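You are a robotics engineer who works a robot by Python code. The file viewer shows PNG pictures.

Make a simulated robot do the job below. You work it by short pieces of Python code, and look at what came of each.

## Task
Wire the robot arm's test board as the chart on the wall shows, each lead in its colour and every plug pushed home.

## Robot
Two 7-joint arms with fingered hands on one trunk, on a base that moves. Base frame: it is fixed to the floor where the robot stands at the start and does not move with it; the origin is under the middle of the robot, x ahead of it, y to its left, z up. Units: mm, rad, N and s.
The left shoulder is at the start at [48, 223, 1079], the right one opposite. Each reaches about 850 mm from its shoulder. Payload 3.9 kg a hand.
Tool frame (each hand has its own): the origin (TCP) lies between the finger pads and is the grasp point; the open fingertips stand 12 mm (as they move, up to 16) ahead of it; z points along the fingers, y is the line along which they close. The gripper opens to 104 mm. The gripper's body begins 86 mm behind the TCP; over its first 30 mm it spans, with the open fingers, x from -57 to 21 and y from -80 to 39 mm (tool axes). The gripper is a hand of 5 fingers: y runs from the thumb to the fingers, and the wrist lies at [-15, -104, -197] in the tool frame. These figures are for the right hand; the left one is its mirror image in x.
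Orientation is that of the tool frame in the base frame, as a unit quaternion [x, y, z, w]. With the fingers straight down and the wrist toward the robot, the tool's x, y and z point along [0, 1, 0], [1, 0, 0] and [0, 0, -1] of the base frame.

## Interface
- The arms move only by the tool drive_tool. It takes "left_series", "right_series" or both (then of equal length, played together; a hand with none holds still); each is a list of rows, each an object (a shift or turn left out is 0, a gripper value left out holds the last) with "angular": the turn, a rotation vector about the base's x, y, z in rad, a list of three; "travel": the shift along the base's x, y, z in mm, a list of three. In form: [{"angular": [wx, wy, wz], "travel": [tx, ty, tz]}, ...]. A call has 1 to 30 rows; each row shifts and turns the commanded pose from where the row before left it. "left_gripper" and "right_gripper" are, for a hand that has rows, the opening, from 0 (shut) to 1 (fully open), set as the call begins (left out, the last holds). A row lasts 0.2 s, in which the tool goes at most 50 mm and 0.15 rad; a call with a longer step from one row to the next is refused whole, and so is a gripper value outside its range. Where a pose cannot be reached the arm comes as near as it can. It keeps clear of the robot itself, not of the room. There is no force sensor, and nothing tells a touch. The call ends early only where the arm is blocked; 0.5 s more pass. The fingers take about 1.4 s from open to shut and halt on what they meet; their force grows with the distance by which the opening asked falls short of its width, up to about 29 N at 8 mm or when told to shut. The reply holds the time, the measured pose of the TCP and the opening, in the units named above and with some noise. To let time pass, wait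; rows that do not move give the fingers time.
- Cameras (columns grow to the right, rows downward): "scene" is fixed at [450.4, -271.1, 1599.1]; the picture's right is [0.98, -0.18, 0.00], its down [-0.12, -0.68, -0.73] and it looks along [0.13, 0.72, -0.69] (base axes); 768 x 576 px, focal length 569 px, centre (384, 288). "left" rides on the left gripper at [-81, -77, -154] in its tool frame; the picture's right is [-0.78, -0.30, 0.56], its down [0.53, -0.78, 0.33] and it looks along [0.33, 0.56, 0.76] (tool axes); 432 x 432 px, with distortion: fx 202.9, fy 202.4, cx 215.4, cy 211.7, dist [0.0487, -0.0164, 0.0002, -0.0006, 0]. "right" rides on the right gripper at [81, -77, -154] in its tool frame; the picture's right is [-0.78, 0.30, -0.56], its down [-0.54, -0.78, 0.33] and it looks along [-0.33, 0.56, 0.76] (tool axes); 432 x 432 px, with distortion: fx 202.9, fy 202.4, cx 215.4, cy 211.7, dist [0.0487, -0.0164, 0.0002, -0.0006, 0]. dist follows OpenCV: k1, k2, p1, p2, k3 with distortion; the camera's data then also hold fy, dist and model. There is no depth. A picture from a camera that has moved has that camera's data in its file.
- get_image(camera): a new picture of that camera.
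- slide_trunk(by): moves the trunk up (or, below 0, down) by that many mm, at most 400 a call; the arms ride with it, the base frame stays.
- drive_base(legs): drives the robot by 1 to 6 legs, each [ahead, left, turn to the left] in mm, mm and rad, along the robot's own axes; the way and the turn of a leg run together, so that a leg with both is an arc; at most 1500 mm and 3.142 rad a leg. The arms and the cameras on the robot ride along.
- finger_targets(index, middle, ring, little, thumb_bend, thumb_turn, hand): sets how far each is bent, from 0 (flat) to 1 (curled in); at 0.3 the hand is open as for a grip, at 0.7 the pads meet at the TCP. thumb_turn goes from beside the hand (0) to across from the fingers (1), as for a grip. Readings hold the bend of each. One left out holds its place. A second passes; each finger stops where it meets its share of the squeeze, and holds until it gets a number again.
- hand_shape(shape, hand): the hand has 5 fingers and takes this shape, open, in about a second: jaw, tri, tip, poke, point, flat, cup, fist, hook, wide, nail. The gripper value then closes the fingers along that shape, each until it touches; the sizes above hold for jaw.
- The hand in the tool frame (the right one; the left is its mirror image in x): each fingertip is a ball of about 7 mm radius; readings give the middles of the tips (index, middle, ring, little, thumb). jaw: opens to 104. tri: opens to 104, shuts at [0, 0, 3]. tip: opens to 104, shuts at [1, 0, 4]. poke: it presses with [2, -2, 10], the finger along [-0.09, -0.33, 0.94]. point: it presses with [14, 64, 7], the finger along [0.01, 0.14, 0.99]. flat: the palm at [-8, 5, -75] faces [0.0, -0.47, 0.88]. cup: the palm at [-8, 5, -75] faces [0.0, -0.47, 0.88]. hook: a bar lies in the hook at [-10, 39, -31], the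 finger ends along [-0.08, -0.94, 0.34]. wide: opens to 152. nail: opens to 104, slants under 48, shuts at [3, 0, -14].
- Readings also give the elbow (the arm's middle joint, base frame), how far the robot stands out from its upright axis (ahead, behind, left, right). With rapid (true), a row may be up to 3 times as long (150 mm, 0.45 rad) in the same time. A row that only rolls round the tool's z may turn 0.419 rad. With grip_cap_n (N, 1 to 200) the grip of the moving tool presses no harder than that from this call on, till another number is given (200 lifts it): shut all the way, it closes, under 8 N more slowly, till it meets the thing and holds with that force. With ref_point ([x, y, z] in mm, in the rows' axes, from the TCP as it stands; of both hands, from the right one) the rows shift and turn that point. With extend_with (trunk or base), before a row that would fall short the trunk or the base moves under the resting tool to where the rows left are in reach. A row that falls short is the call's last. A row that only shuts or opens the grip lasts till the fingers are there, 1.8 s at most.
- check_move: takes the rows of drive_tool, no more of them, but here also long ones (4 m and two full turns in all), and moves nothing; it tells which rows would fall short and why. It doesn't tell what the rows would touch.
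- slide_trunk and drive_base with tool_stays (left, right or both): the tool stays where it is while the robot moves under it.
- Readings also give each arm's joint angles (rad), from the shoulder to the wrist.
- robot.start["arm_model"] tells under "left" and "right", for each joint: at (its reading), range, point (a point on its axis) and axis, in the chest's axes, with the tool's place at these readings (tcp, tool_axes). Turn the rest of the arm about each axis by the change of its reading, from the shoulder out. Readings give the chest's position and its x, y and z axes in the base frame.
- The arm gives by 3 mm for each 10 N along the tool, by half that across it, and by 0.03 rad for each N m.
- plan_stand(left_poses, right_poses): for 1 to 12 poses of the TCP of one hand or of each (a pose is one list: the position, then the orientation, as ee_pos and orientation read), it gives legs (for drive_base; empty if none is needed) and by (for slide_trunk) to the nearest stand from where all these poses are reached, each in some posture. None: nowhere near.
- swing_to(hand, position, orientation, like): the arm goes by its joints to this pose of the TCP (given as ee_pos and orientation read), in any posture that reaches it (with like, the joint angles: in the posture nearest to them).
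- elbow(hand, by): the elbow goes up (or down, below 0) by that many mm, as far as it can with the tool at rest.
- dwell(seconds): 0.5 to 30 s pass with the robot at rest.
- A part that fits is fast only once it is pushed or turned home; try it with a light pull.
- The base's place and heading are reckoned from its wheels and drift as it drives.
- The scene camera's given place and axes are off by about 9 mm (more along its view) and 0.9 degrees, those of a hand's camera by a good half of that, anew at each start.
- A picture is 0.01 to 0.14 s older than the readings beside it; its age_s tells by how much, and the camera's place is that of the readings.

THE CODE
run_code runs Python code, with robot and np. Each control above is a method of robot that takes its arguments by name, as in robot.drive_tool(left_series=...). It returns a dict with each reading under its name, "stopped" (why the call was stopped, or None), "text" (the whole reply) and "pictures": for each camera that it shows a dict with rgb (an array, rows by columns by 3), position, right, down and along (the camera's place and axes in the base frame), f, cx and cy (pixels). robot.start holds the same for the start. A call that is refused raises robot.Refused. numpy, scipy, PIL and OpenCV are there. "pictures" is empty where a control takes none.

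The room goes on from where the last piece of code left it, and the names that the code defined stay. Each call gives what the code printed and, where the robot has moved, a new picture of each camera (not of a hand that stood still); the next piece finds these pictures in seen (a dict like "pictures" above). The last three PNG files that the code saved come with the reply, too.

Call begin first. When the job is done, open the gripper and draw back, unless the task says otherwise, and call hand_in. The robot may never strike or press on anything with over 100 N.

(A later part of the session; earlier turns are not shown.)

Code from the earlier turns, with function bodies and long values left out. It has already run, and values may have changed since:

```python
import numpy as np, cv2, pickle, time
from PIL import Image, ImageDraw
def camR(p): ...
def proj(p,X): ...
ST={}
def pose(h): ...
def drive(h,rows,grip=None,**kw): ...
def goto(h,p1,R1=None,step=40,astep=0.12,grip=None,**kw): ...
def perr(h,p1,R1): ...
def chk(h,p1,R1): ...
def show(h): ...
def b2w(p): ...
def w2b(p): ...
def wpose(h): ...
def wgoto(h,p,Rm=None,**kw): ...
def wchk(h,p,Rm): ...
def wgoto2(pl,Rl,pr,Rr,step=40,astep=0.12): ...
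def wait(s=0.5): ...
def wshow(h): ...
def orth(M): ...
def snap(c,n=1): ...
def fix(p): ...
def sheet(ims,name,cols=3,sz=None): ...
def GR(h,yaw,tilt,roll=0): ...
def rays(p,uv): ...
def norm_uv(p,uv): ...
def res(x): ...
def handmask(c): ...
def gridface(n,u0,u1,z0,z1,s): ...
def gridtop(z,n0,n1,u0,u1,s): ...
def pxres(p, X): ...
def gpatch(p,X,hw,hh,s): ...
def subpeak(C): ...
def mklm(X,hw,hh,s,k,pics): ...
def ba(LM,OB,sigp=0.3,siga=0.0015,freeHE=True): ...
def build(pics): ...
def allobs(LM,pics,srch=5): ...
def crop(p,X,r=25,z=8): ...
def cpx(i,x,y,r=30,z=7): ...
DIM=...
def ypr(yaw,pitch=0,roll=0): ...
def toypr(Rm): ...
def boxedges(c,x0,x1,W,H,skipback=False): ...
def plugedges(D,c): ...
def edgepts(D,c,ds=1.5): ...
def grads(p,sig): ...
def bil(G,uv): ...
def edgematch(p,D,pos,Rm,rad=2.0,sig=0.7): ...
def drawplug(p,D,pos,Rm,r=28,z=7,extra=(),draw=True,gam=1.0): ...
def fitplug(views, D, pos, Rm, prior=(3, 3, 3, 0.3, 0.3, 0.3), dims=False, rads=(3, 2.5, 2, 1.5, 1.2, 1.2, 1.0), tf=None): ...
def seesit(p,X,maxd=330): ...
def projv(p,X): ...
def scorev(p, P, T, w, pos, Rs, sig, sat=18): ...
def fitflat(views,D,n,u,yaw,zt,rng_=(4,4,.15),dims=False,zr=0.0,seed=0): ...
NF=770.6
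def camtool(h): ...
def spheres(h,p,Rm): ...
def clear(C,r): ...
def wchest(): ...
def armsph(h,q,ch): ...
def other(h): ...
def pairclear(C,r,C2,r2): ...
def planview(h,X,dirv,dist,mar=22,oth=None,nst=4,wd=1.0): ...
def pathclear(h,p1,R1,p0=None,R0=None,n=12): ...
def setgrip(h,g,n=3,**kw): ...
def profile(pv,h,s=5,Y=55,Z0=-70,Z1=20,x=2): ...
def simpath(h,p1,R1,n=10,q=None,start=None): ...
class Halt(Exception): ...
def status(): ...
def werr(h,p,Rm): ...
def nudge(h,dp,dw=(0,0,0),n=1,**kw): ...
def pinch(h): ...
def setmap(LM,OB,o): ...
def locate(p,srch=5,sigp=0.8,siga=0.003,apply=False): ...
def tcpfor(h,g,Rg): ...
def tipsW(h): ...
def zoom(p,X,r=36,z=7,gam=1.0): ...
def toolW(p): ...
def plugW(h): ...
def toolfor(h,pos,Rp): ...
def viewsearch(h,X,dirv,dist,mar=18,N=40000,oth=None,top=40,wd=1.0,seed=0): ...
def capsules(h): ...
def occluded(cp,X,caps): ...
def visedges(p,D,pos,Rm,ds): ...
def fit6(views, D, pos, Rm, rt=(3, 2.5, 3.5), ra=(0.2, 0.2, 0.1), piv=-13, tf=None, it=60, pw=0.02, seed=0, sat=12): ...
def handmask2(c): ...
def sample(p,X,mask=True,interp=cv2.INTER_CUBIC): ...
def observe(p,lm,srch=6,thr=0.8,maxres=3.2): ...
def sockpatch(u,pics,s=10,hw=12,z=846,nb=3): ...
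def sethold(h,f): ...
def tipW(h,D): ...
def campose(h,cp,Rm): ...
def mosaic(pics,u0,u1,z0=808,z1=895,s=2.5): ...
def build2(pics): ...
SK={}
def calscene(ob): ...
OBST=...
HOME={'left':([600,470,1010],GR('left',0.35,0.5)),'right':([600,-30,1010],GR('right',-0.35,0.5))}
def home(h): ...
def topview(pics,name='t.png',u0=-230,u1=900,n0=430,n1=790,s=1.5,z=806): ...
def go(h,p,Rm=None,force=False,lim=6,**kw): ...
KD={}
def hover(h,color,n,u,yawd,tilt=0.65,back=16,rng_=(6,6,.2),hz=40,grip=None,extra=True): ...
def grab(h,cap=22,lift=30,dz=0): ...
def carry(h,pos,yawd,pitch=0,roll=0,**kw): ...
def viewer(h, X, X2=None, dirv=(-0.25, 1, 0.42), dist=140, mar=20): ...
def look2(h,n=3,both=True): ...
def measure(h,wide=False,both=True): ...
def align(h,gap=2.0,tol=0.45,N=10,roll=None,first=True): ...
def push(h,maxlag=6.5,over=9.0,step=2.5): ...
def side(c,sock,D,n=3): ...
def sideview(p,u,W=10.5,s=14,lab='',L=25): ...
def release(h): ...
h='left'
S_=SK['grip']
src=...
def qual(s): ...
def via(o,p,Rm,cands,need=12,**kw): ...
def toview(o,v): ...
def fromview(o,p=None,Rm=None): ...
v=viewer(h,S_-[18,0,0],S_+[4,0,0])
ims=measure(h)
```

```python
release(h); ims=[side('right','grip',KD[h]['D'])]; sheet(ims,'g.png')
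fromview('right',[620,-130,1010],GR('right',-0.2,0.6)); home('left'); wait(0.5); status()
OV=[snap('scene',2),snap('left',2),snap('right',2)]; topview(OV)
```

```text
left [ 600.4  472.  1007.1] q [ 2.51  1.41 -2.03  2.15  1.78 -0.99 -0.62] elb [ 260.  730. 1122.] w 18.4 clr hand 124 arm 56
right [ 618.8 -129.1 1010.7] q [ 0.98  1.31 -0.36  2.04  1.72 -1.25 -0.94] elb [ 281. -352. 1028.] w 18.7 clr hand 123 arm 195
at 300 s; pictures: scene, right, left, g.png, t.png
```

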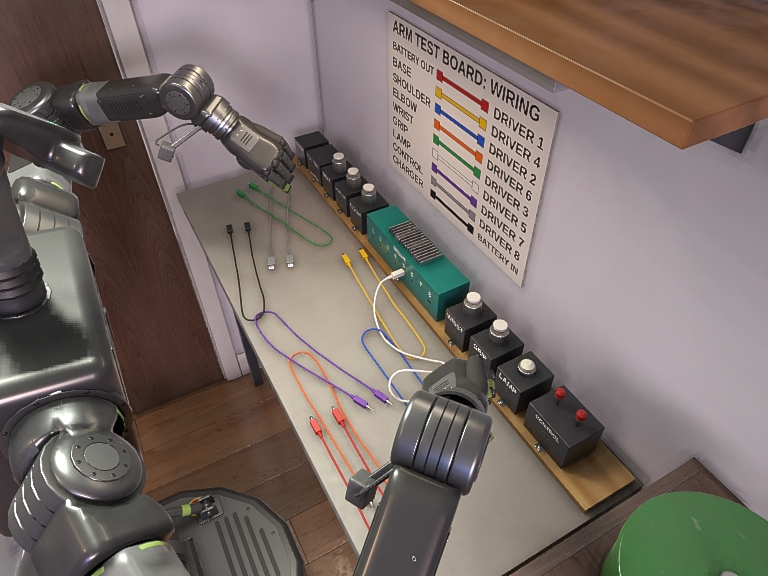

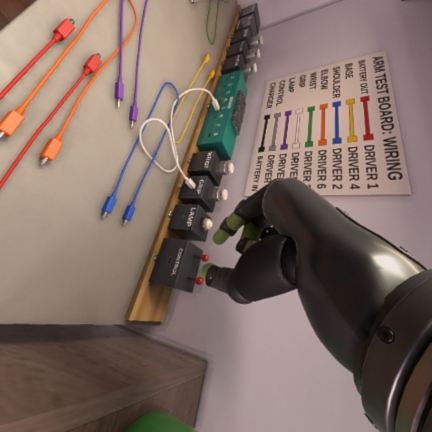

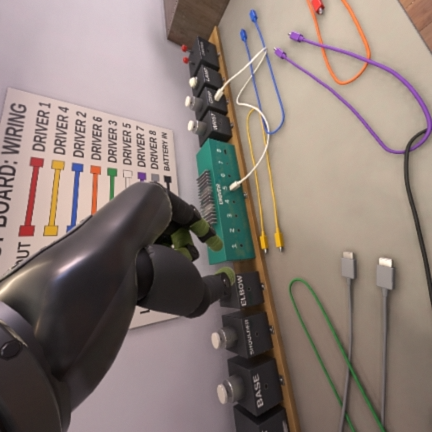

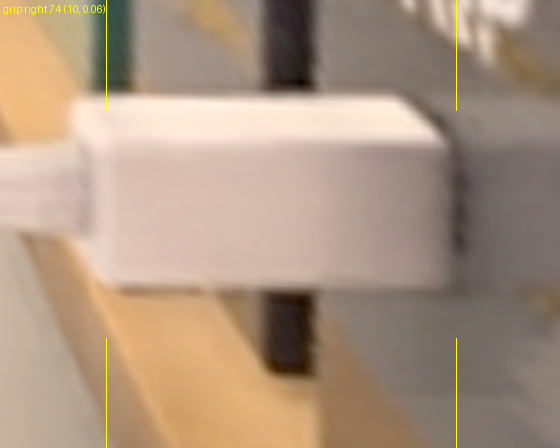

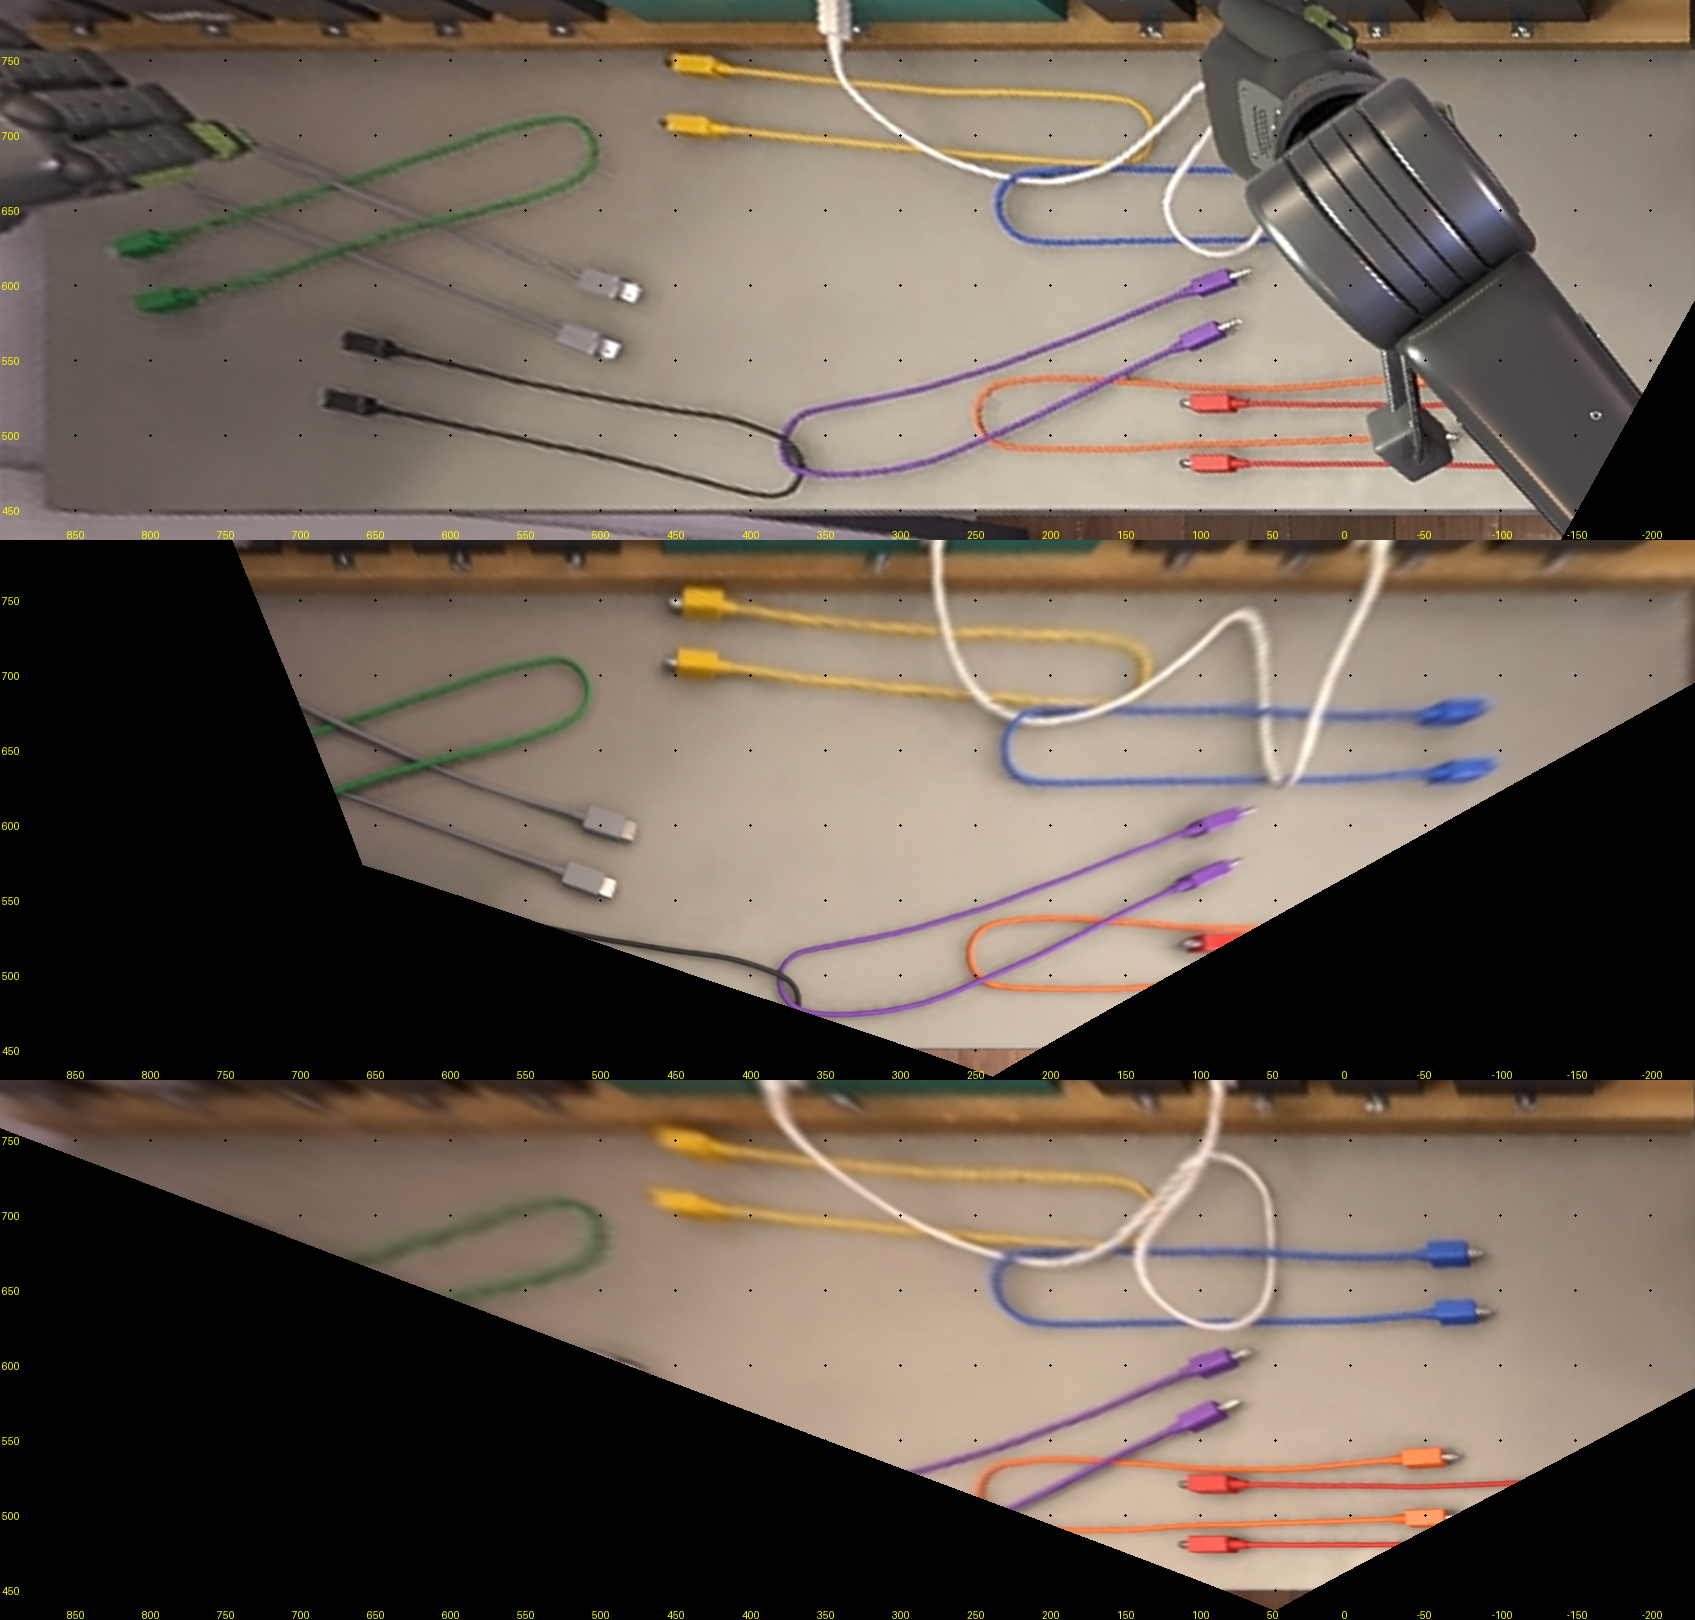

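```python
h='left'
ims=[hover(h,'yellow',706.5,449,83,tilt=0.65)]; status()
print(simpath(h,wpose(h)[0]-[0,0,40],wpose(h)[1]))
ims.append(grab(h)); 
carry(h,[680,450,870],40); carry(h,[735,420,850],0); status()
X=np.array([745,420,848.]); v=viewer(h,X); toview('right',v); carry(h,X,0,step=8); status()
ims+=measure(h,wide=True); sheet(ims,'g.png',2)
```

```text
seen [707.6 447.1 806.4] 84.8 score 0.31
left [705.4 431.4 850.9] q [ 2.03  0.6  -2.2   1.91  0.83 -1.39  1.16] elb [ 473.  578. 1159.] w 21.6 clr hand 11 arm 144
right [ 619.8 -131.9 1010.9] q [ 0.97  1.31 -0.36  2.04  1.71 -1.24 -0.94] elb [ 278. -350. 1034.] w 18.7 clr hand 124 arm 194
{'hand': 9, 'tips': -1, 'arm': 146, 'pair': 330, 'err': 0.0, 'q': array([ 1.946,  0.579, -2.231,  1.871,  0.747, -1.364,  1.221])}
tips [[727.9, 428.9, 809.1], [690.0, 432.5, 809.7]] want [706.2 431.2 806.4]
closed 2.8 0.4 [[719.3, 428.2, 808.9], [700.2, 430.0, 811.8]]
lifted 0.7 [-2.3, 10.5, 5.0] [-1.7, -10.5, 3.6]
left [714.  419.4 855.5] q [ 1.86  1.11 -1.96  1.79  1.99 -0.47 -1.4 ] elb [ 366.  694. 1098.] w 0.3 clr hand 46 arm 92
right [ 620.4 -130.2 1010.3] q [ 0.97  1.3  -0.35  2.04  1.71 -1.25 -0.94] elb [ 281. -347. 1031.] w 18.7 clr hand 123 arm 195
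{'p': array([823.071, 441.696, 965.64 ]), 'dir': array([-0.18, -0.9 ,  0.39]), 'dist': 147, 'ytr': array([0.64, 1.29, 0.31]), 'uv': (58, 137), 'cost': np.float64(1.3)}
left [726.  419.6 853.7] q [ 1.87  1.08 -1.96  1.77  1.97 -0.47 -1.37] elb [ 375.  691. 1097.] w 1.2 clr hand 35 arm 94
right [824.1 441.8 965.5] q [ 1.32 -0.26 -0.76  0.64  1.95 -0.7  -2.44] elb [496.  61. 972.] w 18.7 clr hand 31 arm 94
left loc (5, 0.9, 0.04); right loc (9, 0.36, 0.08); tip [757.3 419.7 848.5] ypr [1.  1.9 2.3] score 0.437 moved [1.4 0.4 0.7] tilt 0.65
at 326 s; pictures: scene, right, left, g.png
```

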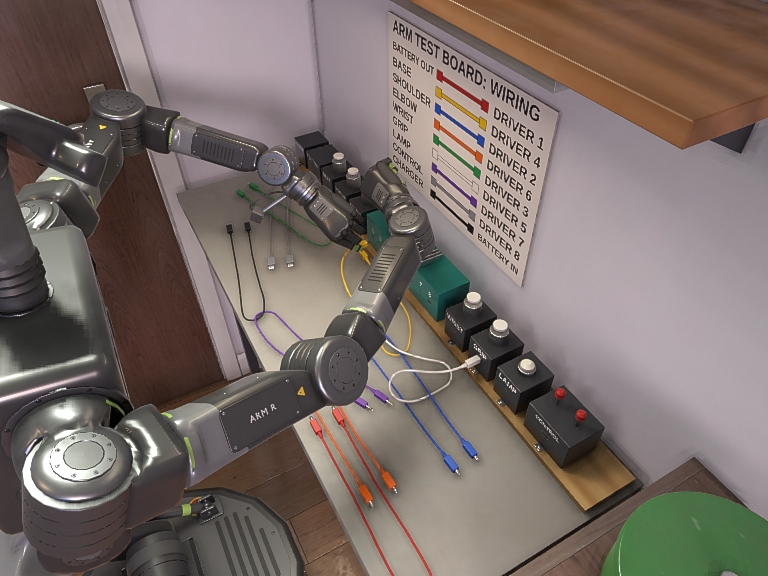

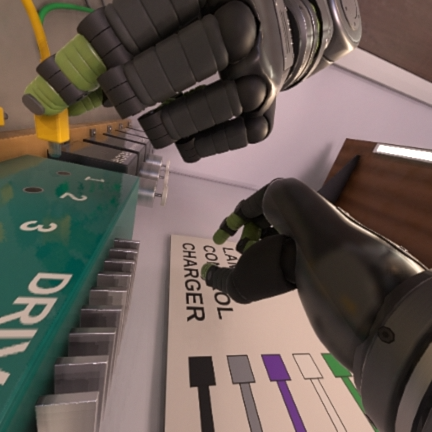

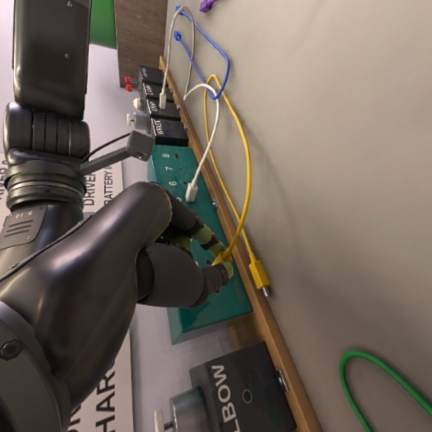

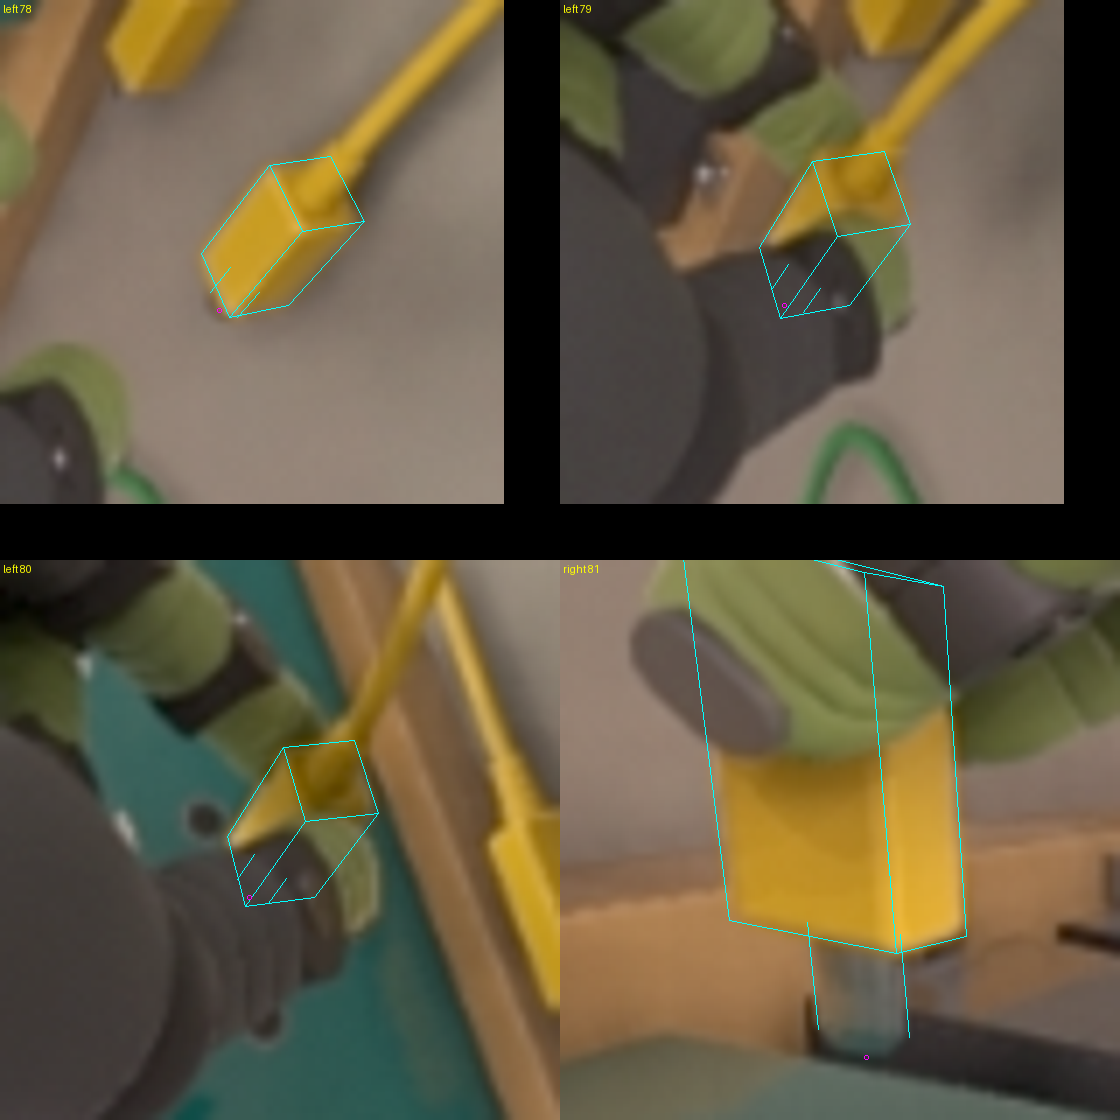

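```python
src=r'''
def camhold(h):
    a=KD[h]['vs'][0]; pos,Rp=plugW(h); KD[h]['ch']=(camR(a)@(pos-a['position']),camR(a)@Rp); KD[h]['ref']=a
def inhandshift(h,a):
    ref=KD[h]['ref']; c,Rc=KD[h]['ch']; q=dict(a); q['position']=np.zeros(3); q['right'],q['down'],q['along']=np.eye(3); D=KD[h]['D']
    m=np.zeros((432,432),np.uint8); P=np.array([[x,y,z] for x in (-D['L'],0) for y in (-D['W']/2,D['W']/2) for z in (-D['H']/2,D['H']/2)])
    cv2.fillConvexPoly(m,cv2.convexHull(proj(q,P@Rc.T+c).round().astype(np.int32)),255); m=cv2.dilate(m,np.ones((2,2),np.uint8)); x,y,w,hh=cv2.boundingRect(m)
    T=ref['rgb'][y:y+hh,x:x+w].astype(np.float32); I=a['rgb'][y-4:y+hh+4,x-4:x+w+4].astype(np.float32)
    pk=subpeak(cv2.matchTemplate(I,T,cv2.TM_CCOEFF_NORMED,mask=m[y:y+hh,x:x+w])); return None if pk is None else np.round([pk[0]-4,pk[1]-4,pk[2]],2)
def own(h):
    D=KD[h]['D']; wait(0.5); a=look2(h,both=False)[0]; c,Rc=KD[h]['ch']; t0=tipW(h,D)[0]
    f=dict(pos=a['position']+camR(a).T@c,R=camR(a).T@Rc); sethold(h,f); t,ang=tipW(h,D)
    print('tip',t.round(1),'ypr',ang.round(1),'moved',(t-t0).round(1),'in-hand px',inhandshift(h,a))
    return [drawplug(a,D,f['pos'],f['R'],r=40,z=7,extra=[SK[KD[h]['sock']]],gam=.75)]
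def align(h,gap=2.0,tol=0.5,N=8,roll=0.0,first=True,back=5,verbose=False):
    D=KD[h]['D']; tgt=SK[KD[h]['sock']]-[gap,0,0]; log=[]
    if first: go(h,*toolfor(h,tgt-[D['P']+back,0,0],ypr(0,0,roll)),step=8,astep=.05,lim=-5); nudge(h,[back,0,0],n=4)
    for i in range(N+1):
        e=tgt-tipW(h,D)[0]; log.append((-e).round(1).tolist())
        if (np.hypot(e[1],e[2])<tol*(1+i/N*0.6) and abs(e[0])<1.3) or i==N: break
        g=0.7 if i==0 else 0.4
        nudge(h,[-back+e[0]*0.5,e[1]*g,e[2]*g],n=2); nudge(h,[back,0,0],n=4)
    print('align',log,tipW(h,D)[1].round(1))
'''
open('h16.py','w').write(src); exec(src)
camhold(h); carry(h,[725,430,852],0); fromview('right',[620,60,1010],GR('right',-0.3,0.6))
KD[h]['sock']='base'; S_=SK['base']
carry(h,[700,560,862],0); carry(h,S_-[24,0,0],0); status()
ims=own(h); align(h,gap=3); ims+=own(h); sheet(ims,'g.png'); status()
```

```text
left [725.4 666.5 853.2] q [ 1.67  1.23 -1.73  1.07  2.56 -1.11 -2.26] elb [ 333.  710. 1071.] w 1.2 clr hand 41 arm 72
right [ 620.1   58.9 1009.8] q [ 1.58  0.9  -1.03  2.24  1.25 -1.29 -0.15] elb [ 413. -280. 1061.] w 18.7 clr hand 128 arm 130
left loc (23, 1.11, 0.07); tip [756.9 665.8 847.1] ypr [-0.1  0.1 -0.2] moved [0.6 0.2 0.5] in-hand px [-0.37  0.24  0.89]
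align [[-0.6, -0.2, -0.4]] [0.  0.  0.2]
left loc (24, 0.65, 0.07); tip [767.6 665.9 845.4] ypr [-0.1  0.3  0.2] moved [ 0.2 -0.  -0.8] in-hand px [ 0.38 -0.2   0.93]
left [735.8 666.4 852. ] q [ 1.66  1.2  -1.72  1.02  2.56 -1.12 -2.27] elb [ 347.  706. 1069.] w 1.3 clr hand 31 arm 77
right [ 619.9   58.8 1009.8] q [ 1.58  0.9  -1.03  2.24  1.25 -1.29 -0.15] elb [ 418. -281. 1062.] w 18.7 clr hand 128 arm 129
at 336 s; pictures: scene, right, left, g.png
```

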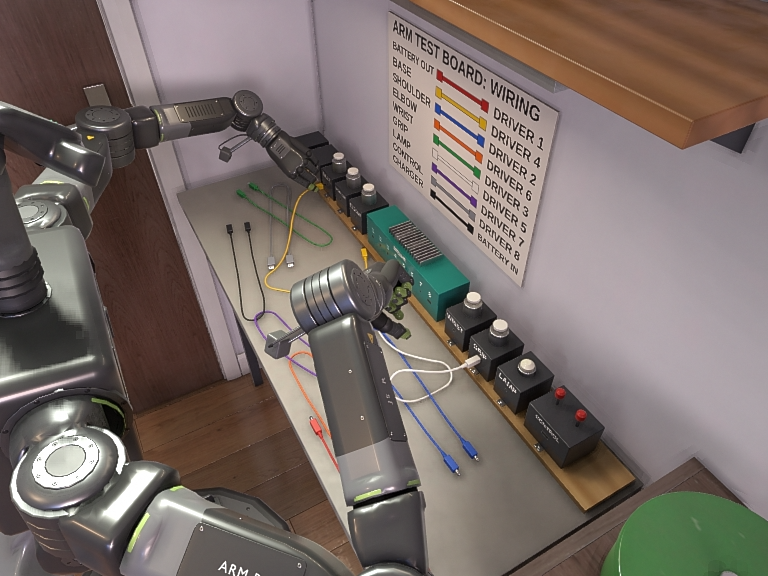

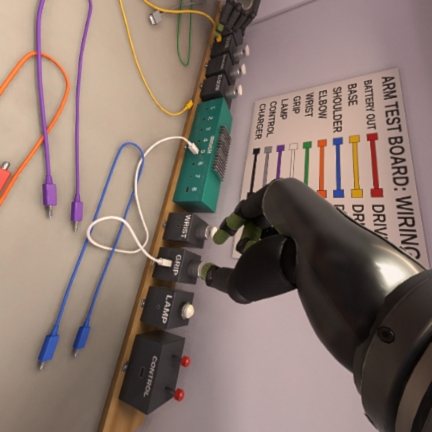

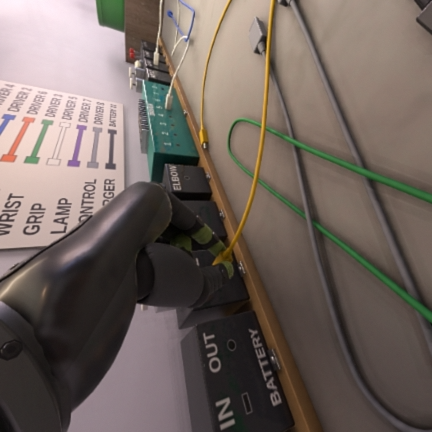

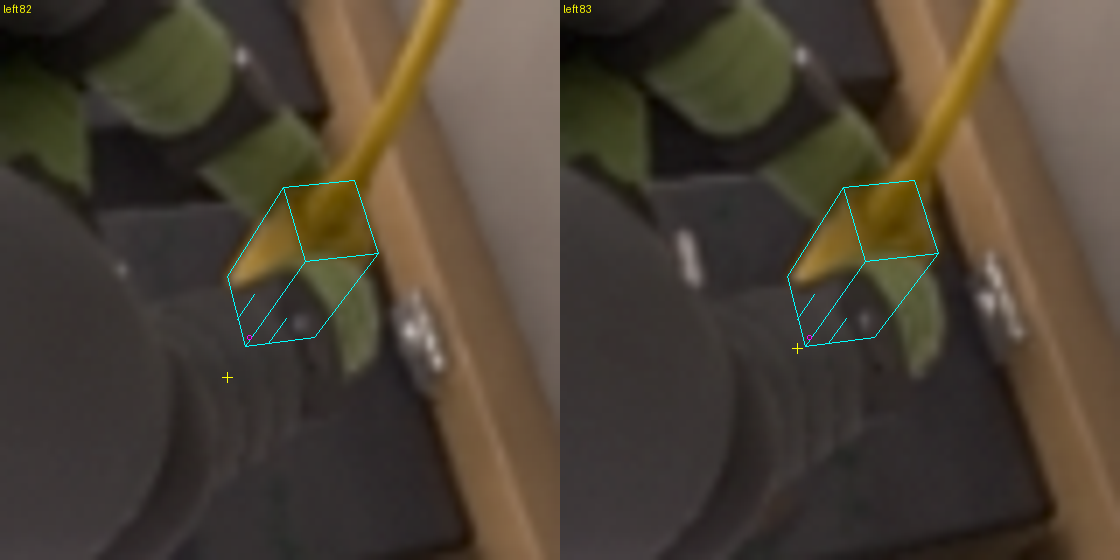

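```python
align(h,gap=2,first=False); push(h)
a=look2(h,both=False)[0]; D=KD[h]['D']; ims=[drawplug(a,D,SK['base'],ypr(0),r=40,z=7,gam=.75)]; sheet(ims,'g.png')
```

```text
align [[-1.0, -0.2, -0.9], [-0.2, -0.2, 0.3]] [-0.1  0.2  0.2]
push (shoulder-face, lag) [(-10.1, 0.3), (-8.7, 1.5), (-6.0, 1.3), (-5.4, 3.2), (-4.1, 4.4), (-2.1, 4.9), (0.9, 4.4), (1.4, 6.4), (2.7, 7.6)] lat [0.4 0.2] [-0.6, 9.6, 4.5] [-2.4, -8.4, 2.9] 0.8
left loc (24, 0.72, 0.07);
at 343 s; pictures: scene, left, g.png
```

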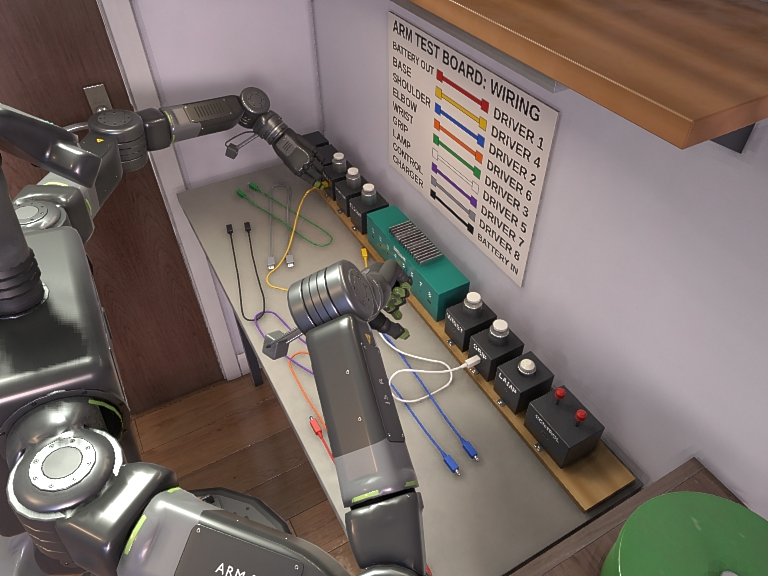

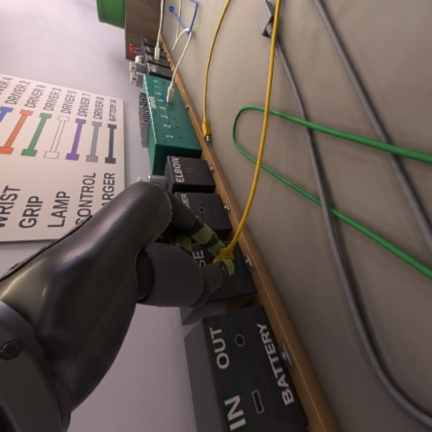

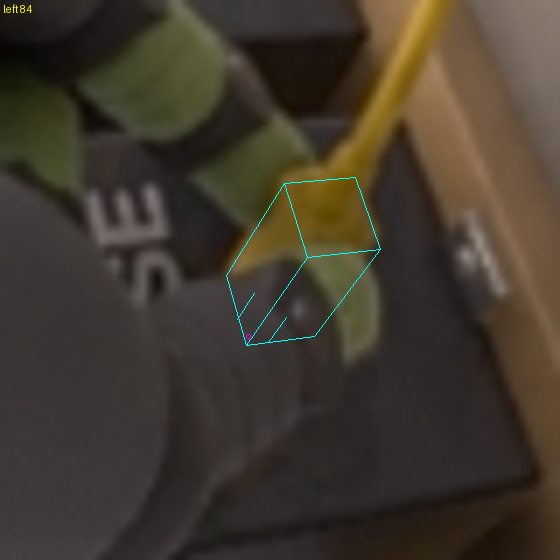

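```python
cmd=plugW(h)[0][0]+KD[h]['lag']
for i in range(2):
    nudge(h,[1.8,0,0]); cmd+=1.8; p1=plugW(h)[0]; print(p1[0]-NF,cmd-p1[0],ST[h+'_fingertips'][0],ST[h+'_fingertips'][4])
KD[h]['lag']=cmd-p1[0]
a=look2(h,both=False)[0]; ims=[drawplug(a,D,SK['base'],ypr(0),r=40,z=7,gam=.75)]
release(h)
src=r'''
def topgap(p,sock,D,s=14):
    S=SK[sock]; n=np.arange(738,778,1/s); u=np.arange(S[1]+16,S[1]-16,-1/s); N,U=np.meshgrid(n,u)
    im,ok=sample(p,np.stack([N,U,0*N+S[2]+D['H']/2],-1)); im=im.astype(float); im=(im-im.min())/(np.percentile(im,99.5)-im.min()+1e-6)
    im=Image.fromarray((255*np.clip(im,0,1)**.7).astype(np.uint8)); d=ImageDraw.Draw(im)
    for nn in (NF,NF-D['L']):
        x=(nn-738)*s; d.line([x,0,x,110],fill=(255,255,0)); d.line([x,32*s-110,x,32*s],fill=(255,255,0))
    d.text((3,3),'top %s %s %d %s'%(sock,p['cam'],p['id'],(p['loc']['n'],p['loc']['e1']) if p.get('loc') else None),fill=(255,255,0)); return im
def inspect(c,sock,D,dirv=(-0.5,0.45,0.75),dist=130):
    dv=np.array(dirv,float)*[1,1 if c=='left' else -1,1]
    v=viewsearch(c,SK[sock]-[6,0,0],dv,dist,mar=20); print({k:a for k,a in v.items() if k!='R'})
    toview(c,v); wait(0.6); b=snap(c,3); b['loc']=locate(b,apply=True)
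    f=fit6([b],D,SK[sock],ypr(0),rt=(4,.15,.15),ra=(.3,.05,.05),piv=0,pw=0.003); print(sock,'gap %.1f'%(NF-f['pos'][0]),np.degrees(toypr(f['R'])).round(1),f['score'])
    return [topgap(b,sock,D),sideview(b,SK[sock][1],D['W'],lab=sock,L=D['L'])]
'''
open('h17.py','w').write(src); exec(src)
ims+=inspect(h,'base',D); sheet(ims,'g.png'); status()
```

```text
3.494668510047518 8.59542649071102 [-0.6, 9.6, 4.5] [-4.1, -8.8, 3.0]
3.4664037100911855 10.423691290667307 [-0.6, 9.6, 4.5] [-5.2, -7.9, 2.8]
left loc (24, 0.95, 0.06); {'p': array([805.483, 590.684, 957.731]), 'dir': array([-0.51,  0.52,  0.69]), 'dist': 142, 'ytr': array([-0.5 ,  1.3 ,  0.31]), 'uv': (39, 146), 'cost': np.float64(1.7)}
base gap 0.5 [ 3.8  1.5 -1. ] 0.478
left [807.5 589.2 956.2] q [ 1.36  1.01 -0.97  0.91  2.36 -1.33 -2.99] elb [ 388.  679. 1021.] w 16.9 clr hand 24 arm 109
right [ 620.3   59.1 1009.4] q [ 1.59  0.9  -1.03  2.24  1.25 -1.29 -0.15] elb [ 415. -282. 1059.] w 18.7 clr hand 127 arm 130
at 353 s; pictures: scene, left, g.png
```

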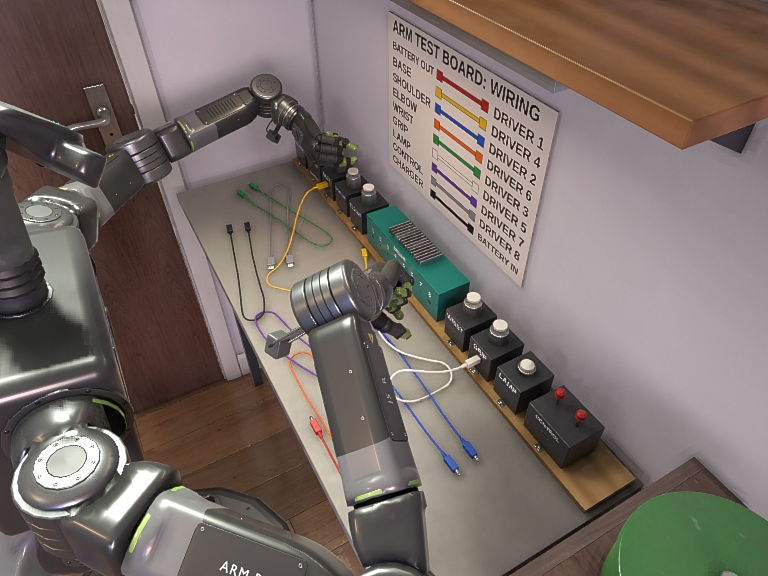

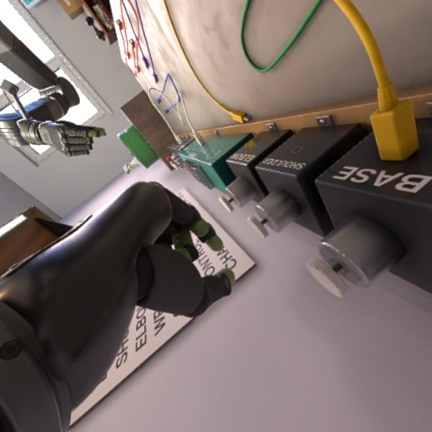

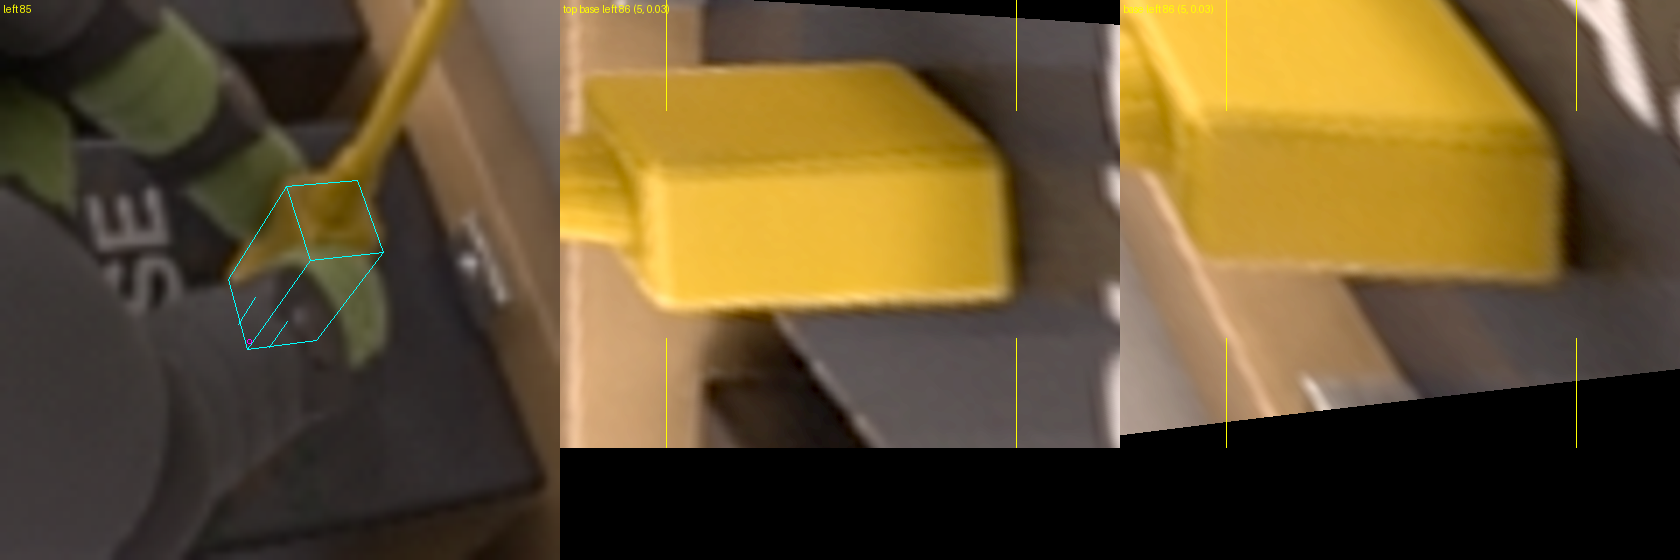

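```python
fromview('left',[620,520,980],GR('left',0.5,0.55)); go('right',[600,-100,1010],GR('right',-0.3,0.6)); wait(0.5); status()
OV=[snap('scene',2),snap('left',2)]; topview(OV,u0=100,u1=880,s=2.1)
```

```text
left [617.7 519.8 982.3] q [ 1.44  1.5  -1.    2.15  1.54 -1.02 -0.55] elb [ 244.  736. 1076.] w 16.9 clr hand 151 arm 48
right [ 599.7 -100.1 1010.3] q [ 1.42  1.43 -0.87  2.2   1.65 -1.08 -0.68] elb [ 260. -360. 1069.] w 18.7 clr hand 140 arm 219
at 358 s; pictures: scene, right, left, t.png
```

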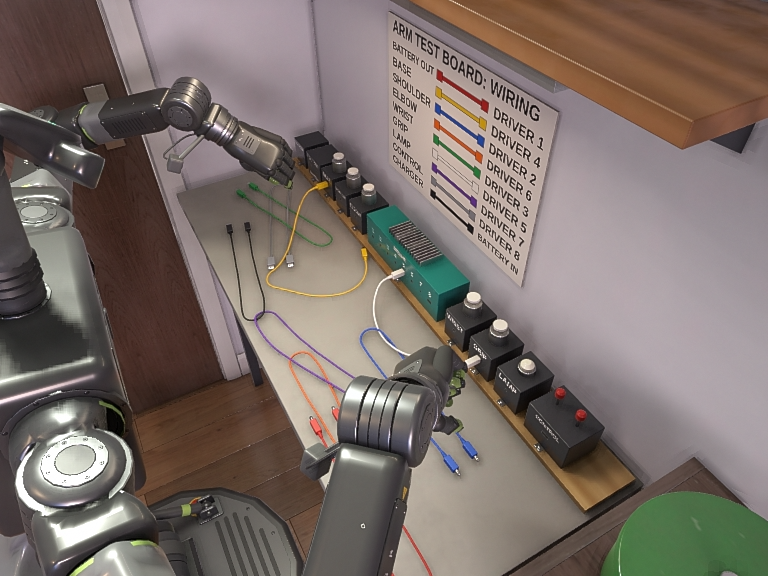

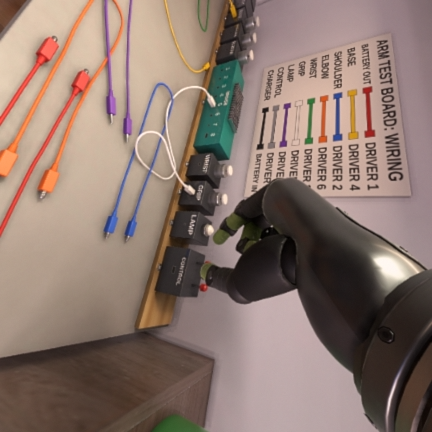

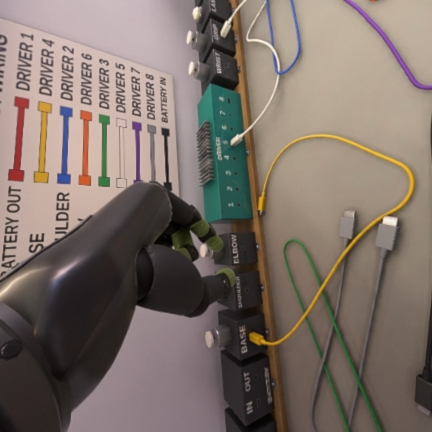

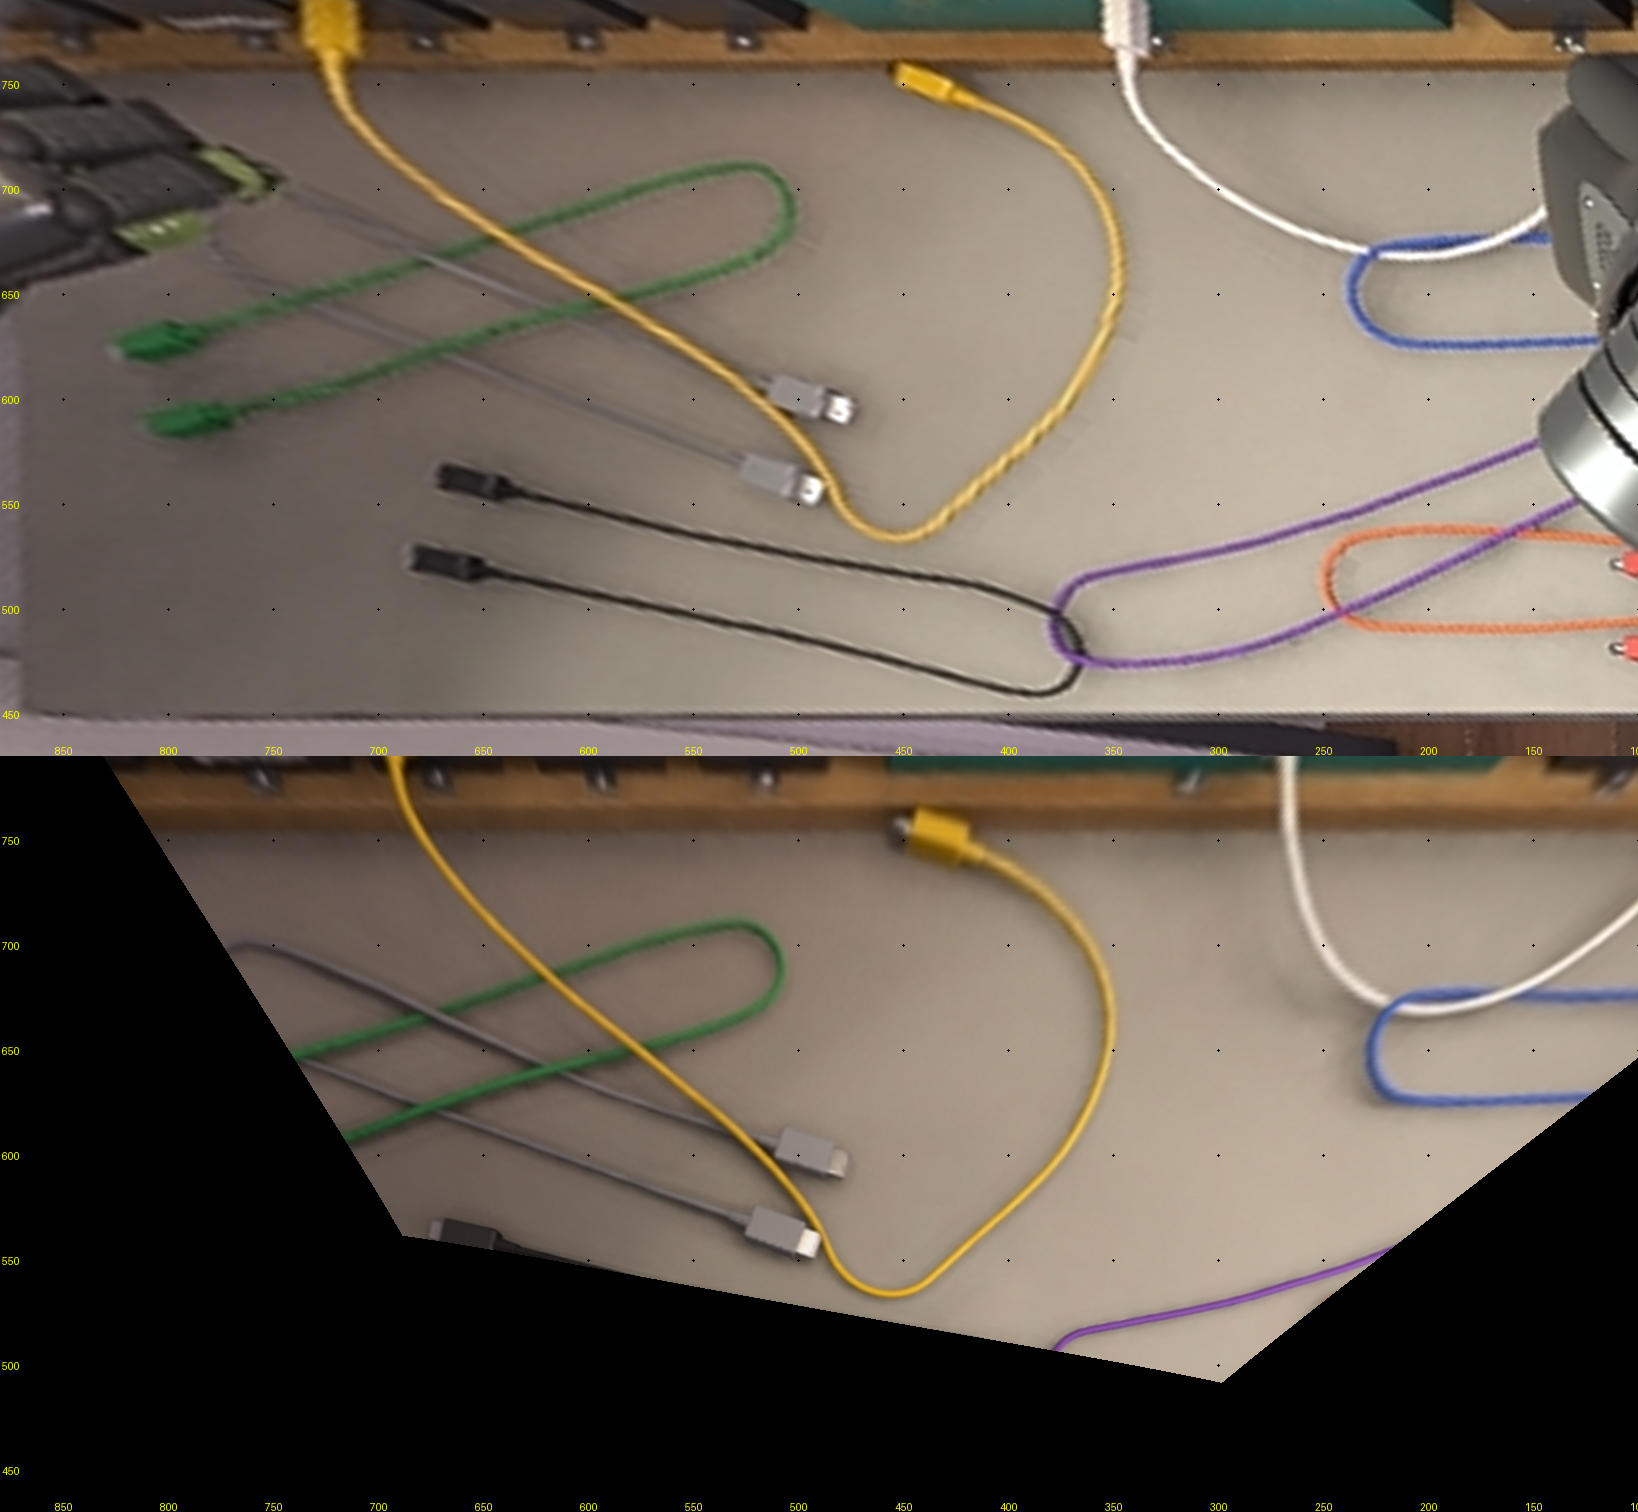

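```python
h='left'; setgrip(h,0.06,3,grip_cap_n=10); Rg=GR(h,0,0.8)
go(h,tcpfor(h,np.array([715,438,880.]),Rg),Rg); go(h,tcpfor(h,np.array([738,438,845.]),Rg),Rg); wait(0.6); status()
a=snap(h,3); a['loc']=locate(a,apply=True); print(a['loc']); D=DIM['barrel']
vs=[a,OV[1]]; locate(OV[1],apply=True)
f=fit6(vs,D,np.array([753,446,807.]),ypr(np.radians(72)),rt=(5,5,3),ra=(.8,.2,.25),it=100,pw=0.003); print(f['pos'],np.degrees(toypr(f['R'])),f['score'])
sheet([drawplug(p,D,f['pos'],f['R'],r=36,z=7,draw=dr) for dr in (0,1) for p in vs],'g.png',2)
```

```text
left [735.2 436.4 846.9] q [ 1.2   1.13 -1.18  1.78  1.64 -0.6  -1.38] elb [ 345.  700. 1008.] w 5.8 clr hand 32 arm 87
right [ 599.  -100.3 1009.3] q [ 1.42  1.43 -0.87  2.2   1.65 -1.08 -0.68] elb [ 260. -360. 1069.] w 18.7 clr hand 140 arm 220
{'n': 23, 'e0': 0.56, 'e1': 0.05, 'dp': array([-0.426, -0.603, -0.112]), 'dw': array([-1.148, -0.564, -0.033])}
[752.975 446.586 806.156] [70.56   0.535 -3.314] 0.406
at 363 s; pictures: scene, left, g.png
```

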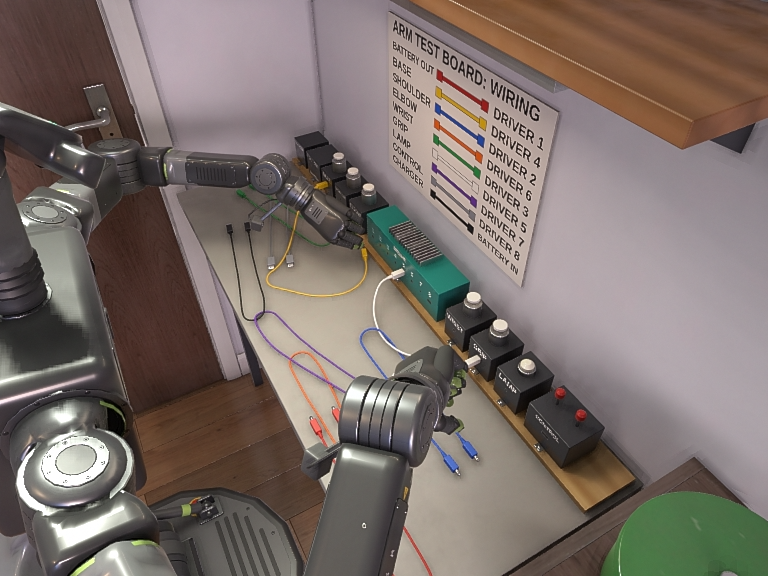

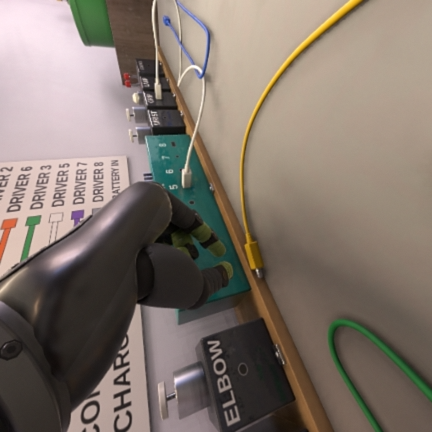

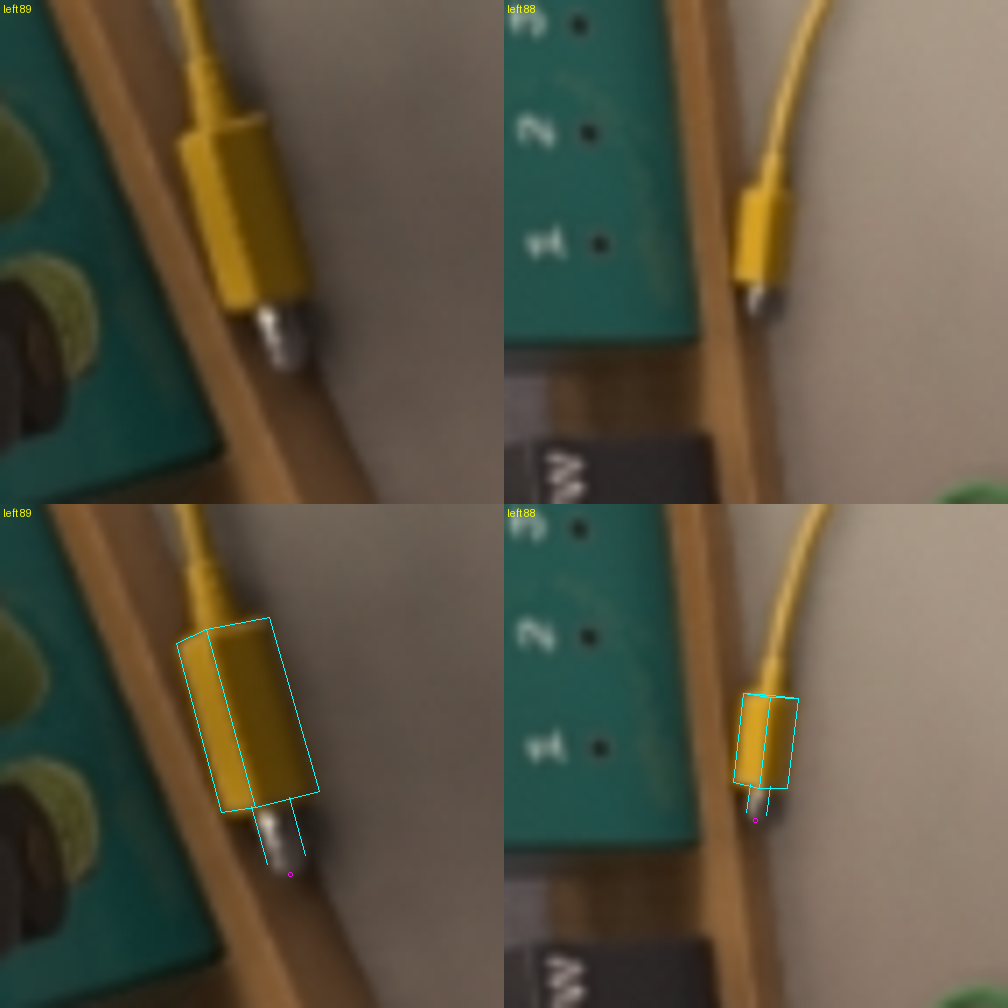

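```python
c=f['pos']+f['R']@[-13.5,0,0]; Rg=GR(h,np.radians(-19),0.8); setgrip(h,0.03,4); print(ST['left_fingertips'])
go(h,tcpfor(h,np.array([c[0]-.5,c[1],826.]),Rg),Rg,step=10,lim=0); t=tipsW(h); print(t)
nudge(h,[(c[0]-.5-t[:,0].mean())*.7,(c[1]-t[:,1].mean())*.7,811.6+7-1.6-t[:,2].mean()],n=3); print(tipsW(h))
nudge(h,[-60,-5,0],n=10); print(tipsW(h)); nudge(h,[0,0,30],n=3); wait(0.5)
a=snap(h,2); topview([a],u0=300,u1=560,n0=600,n1=780,s=4)
```

```text
[[-0.8, 9.1, 5.4], [8.4, -4.3, -46.8], [25.4, -6.5, -56.1], [36.1, -8.3, -62.1], [0.0, -9.2, 3.2]]
[[745.952 425.014 826.018]
 [751.03  442.637 828.022]]
[[744.902 425.501 817.921]
 [750.855 443.138 820.58 ]]
[[684.571 420.714 816.163]
 [690.594 439.065 818.092]]
at 370 s; pictures: scene, left, t.png
```

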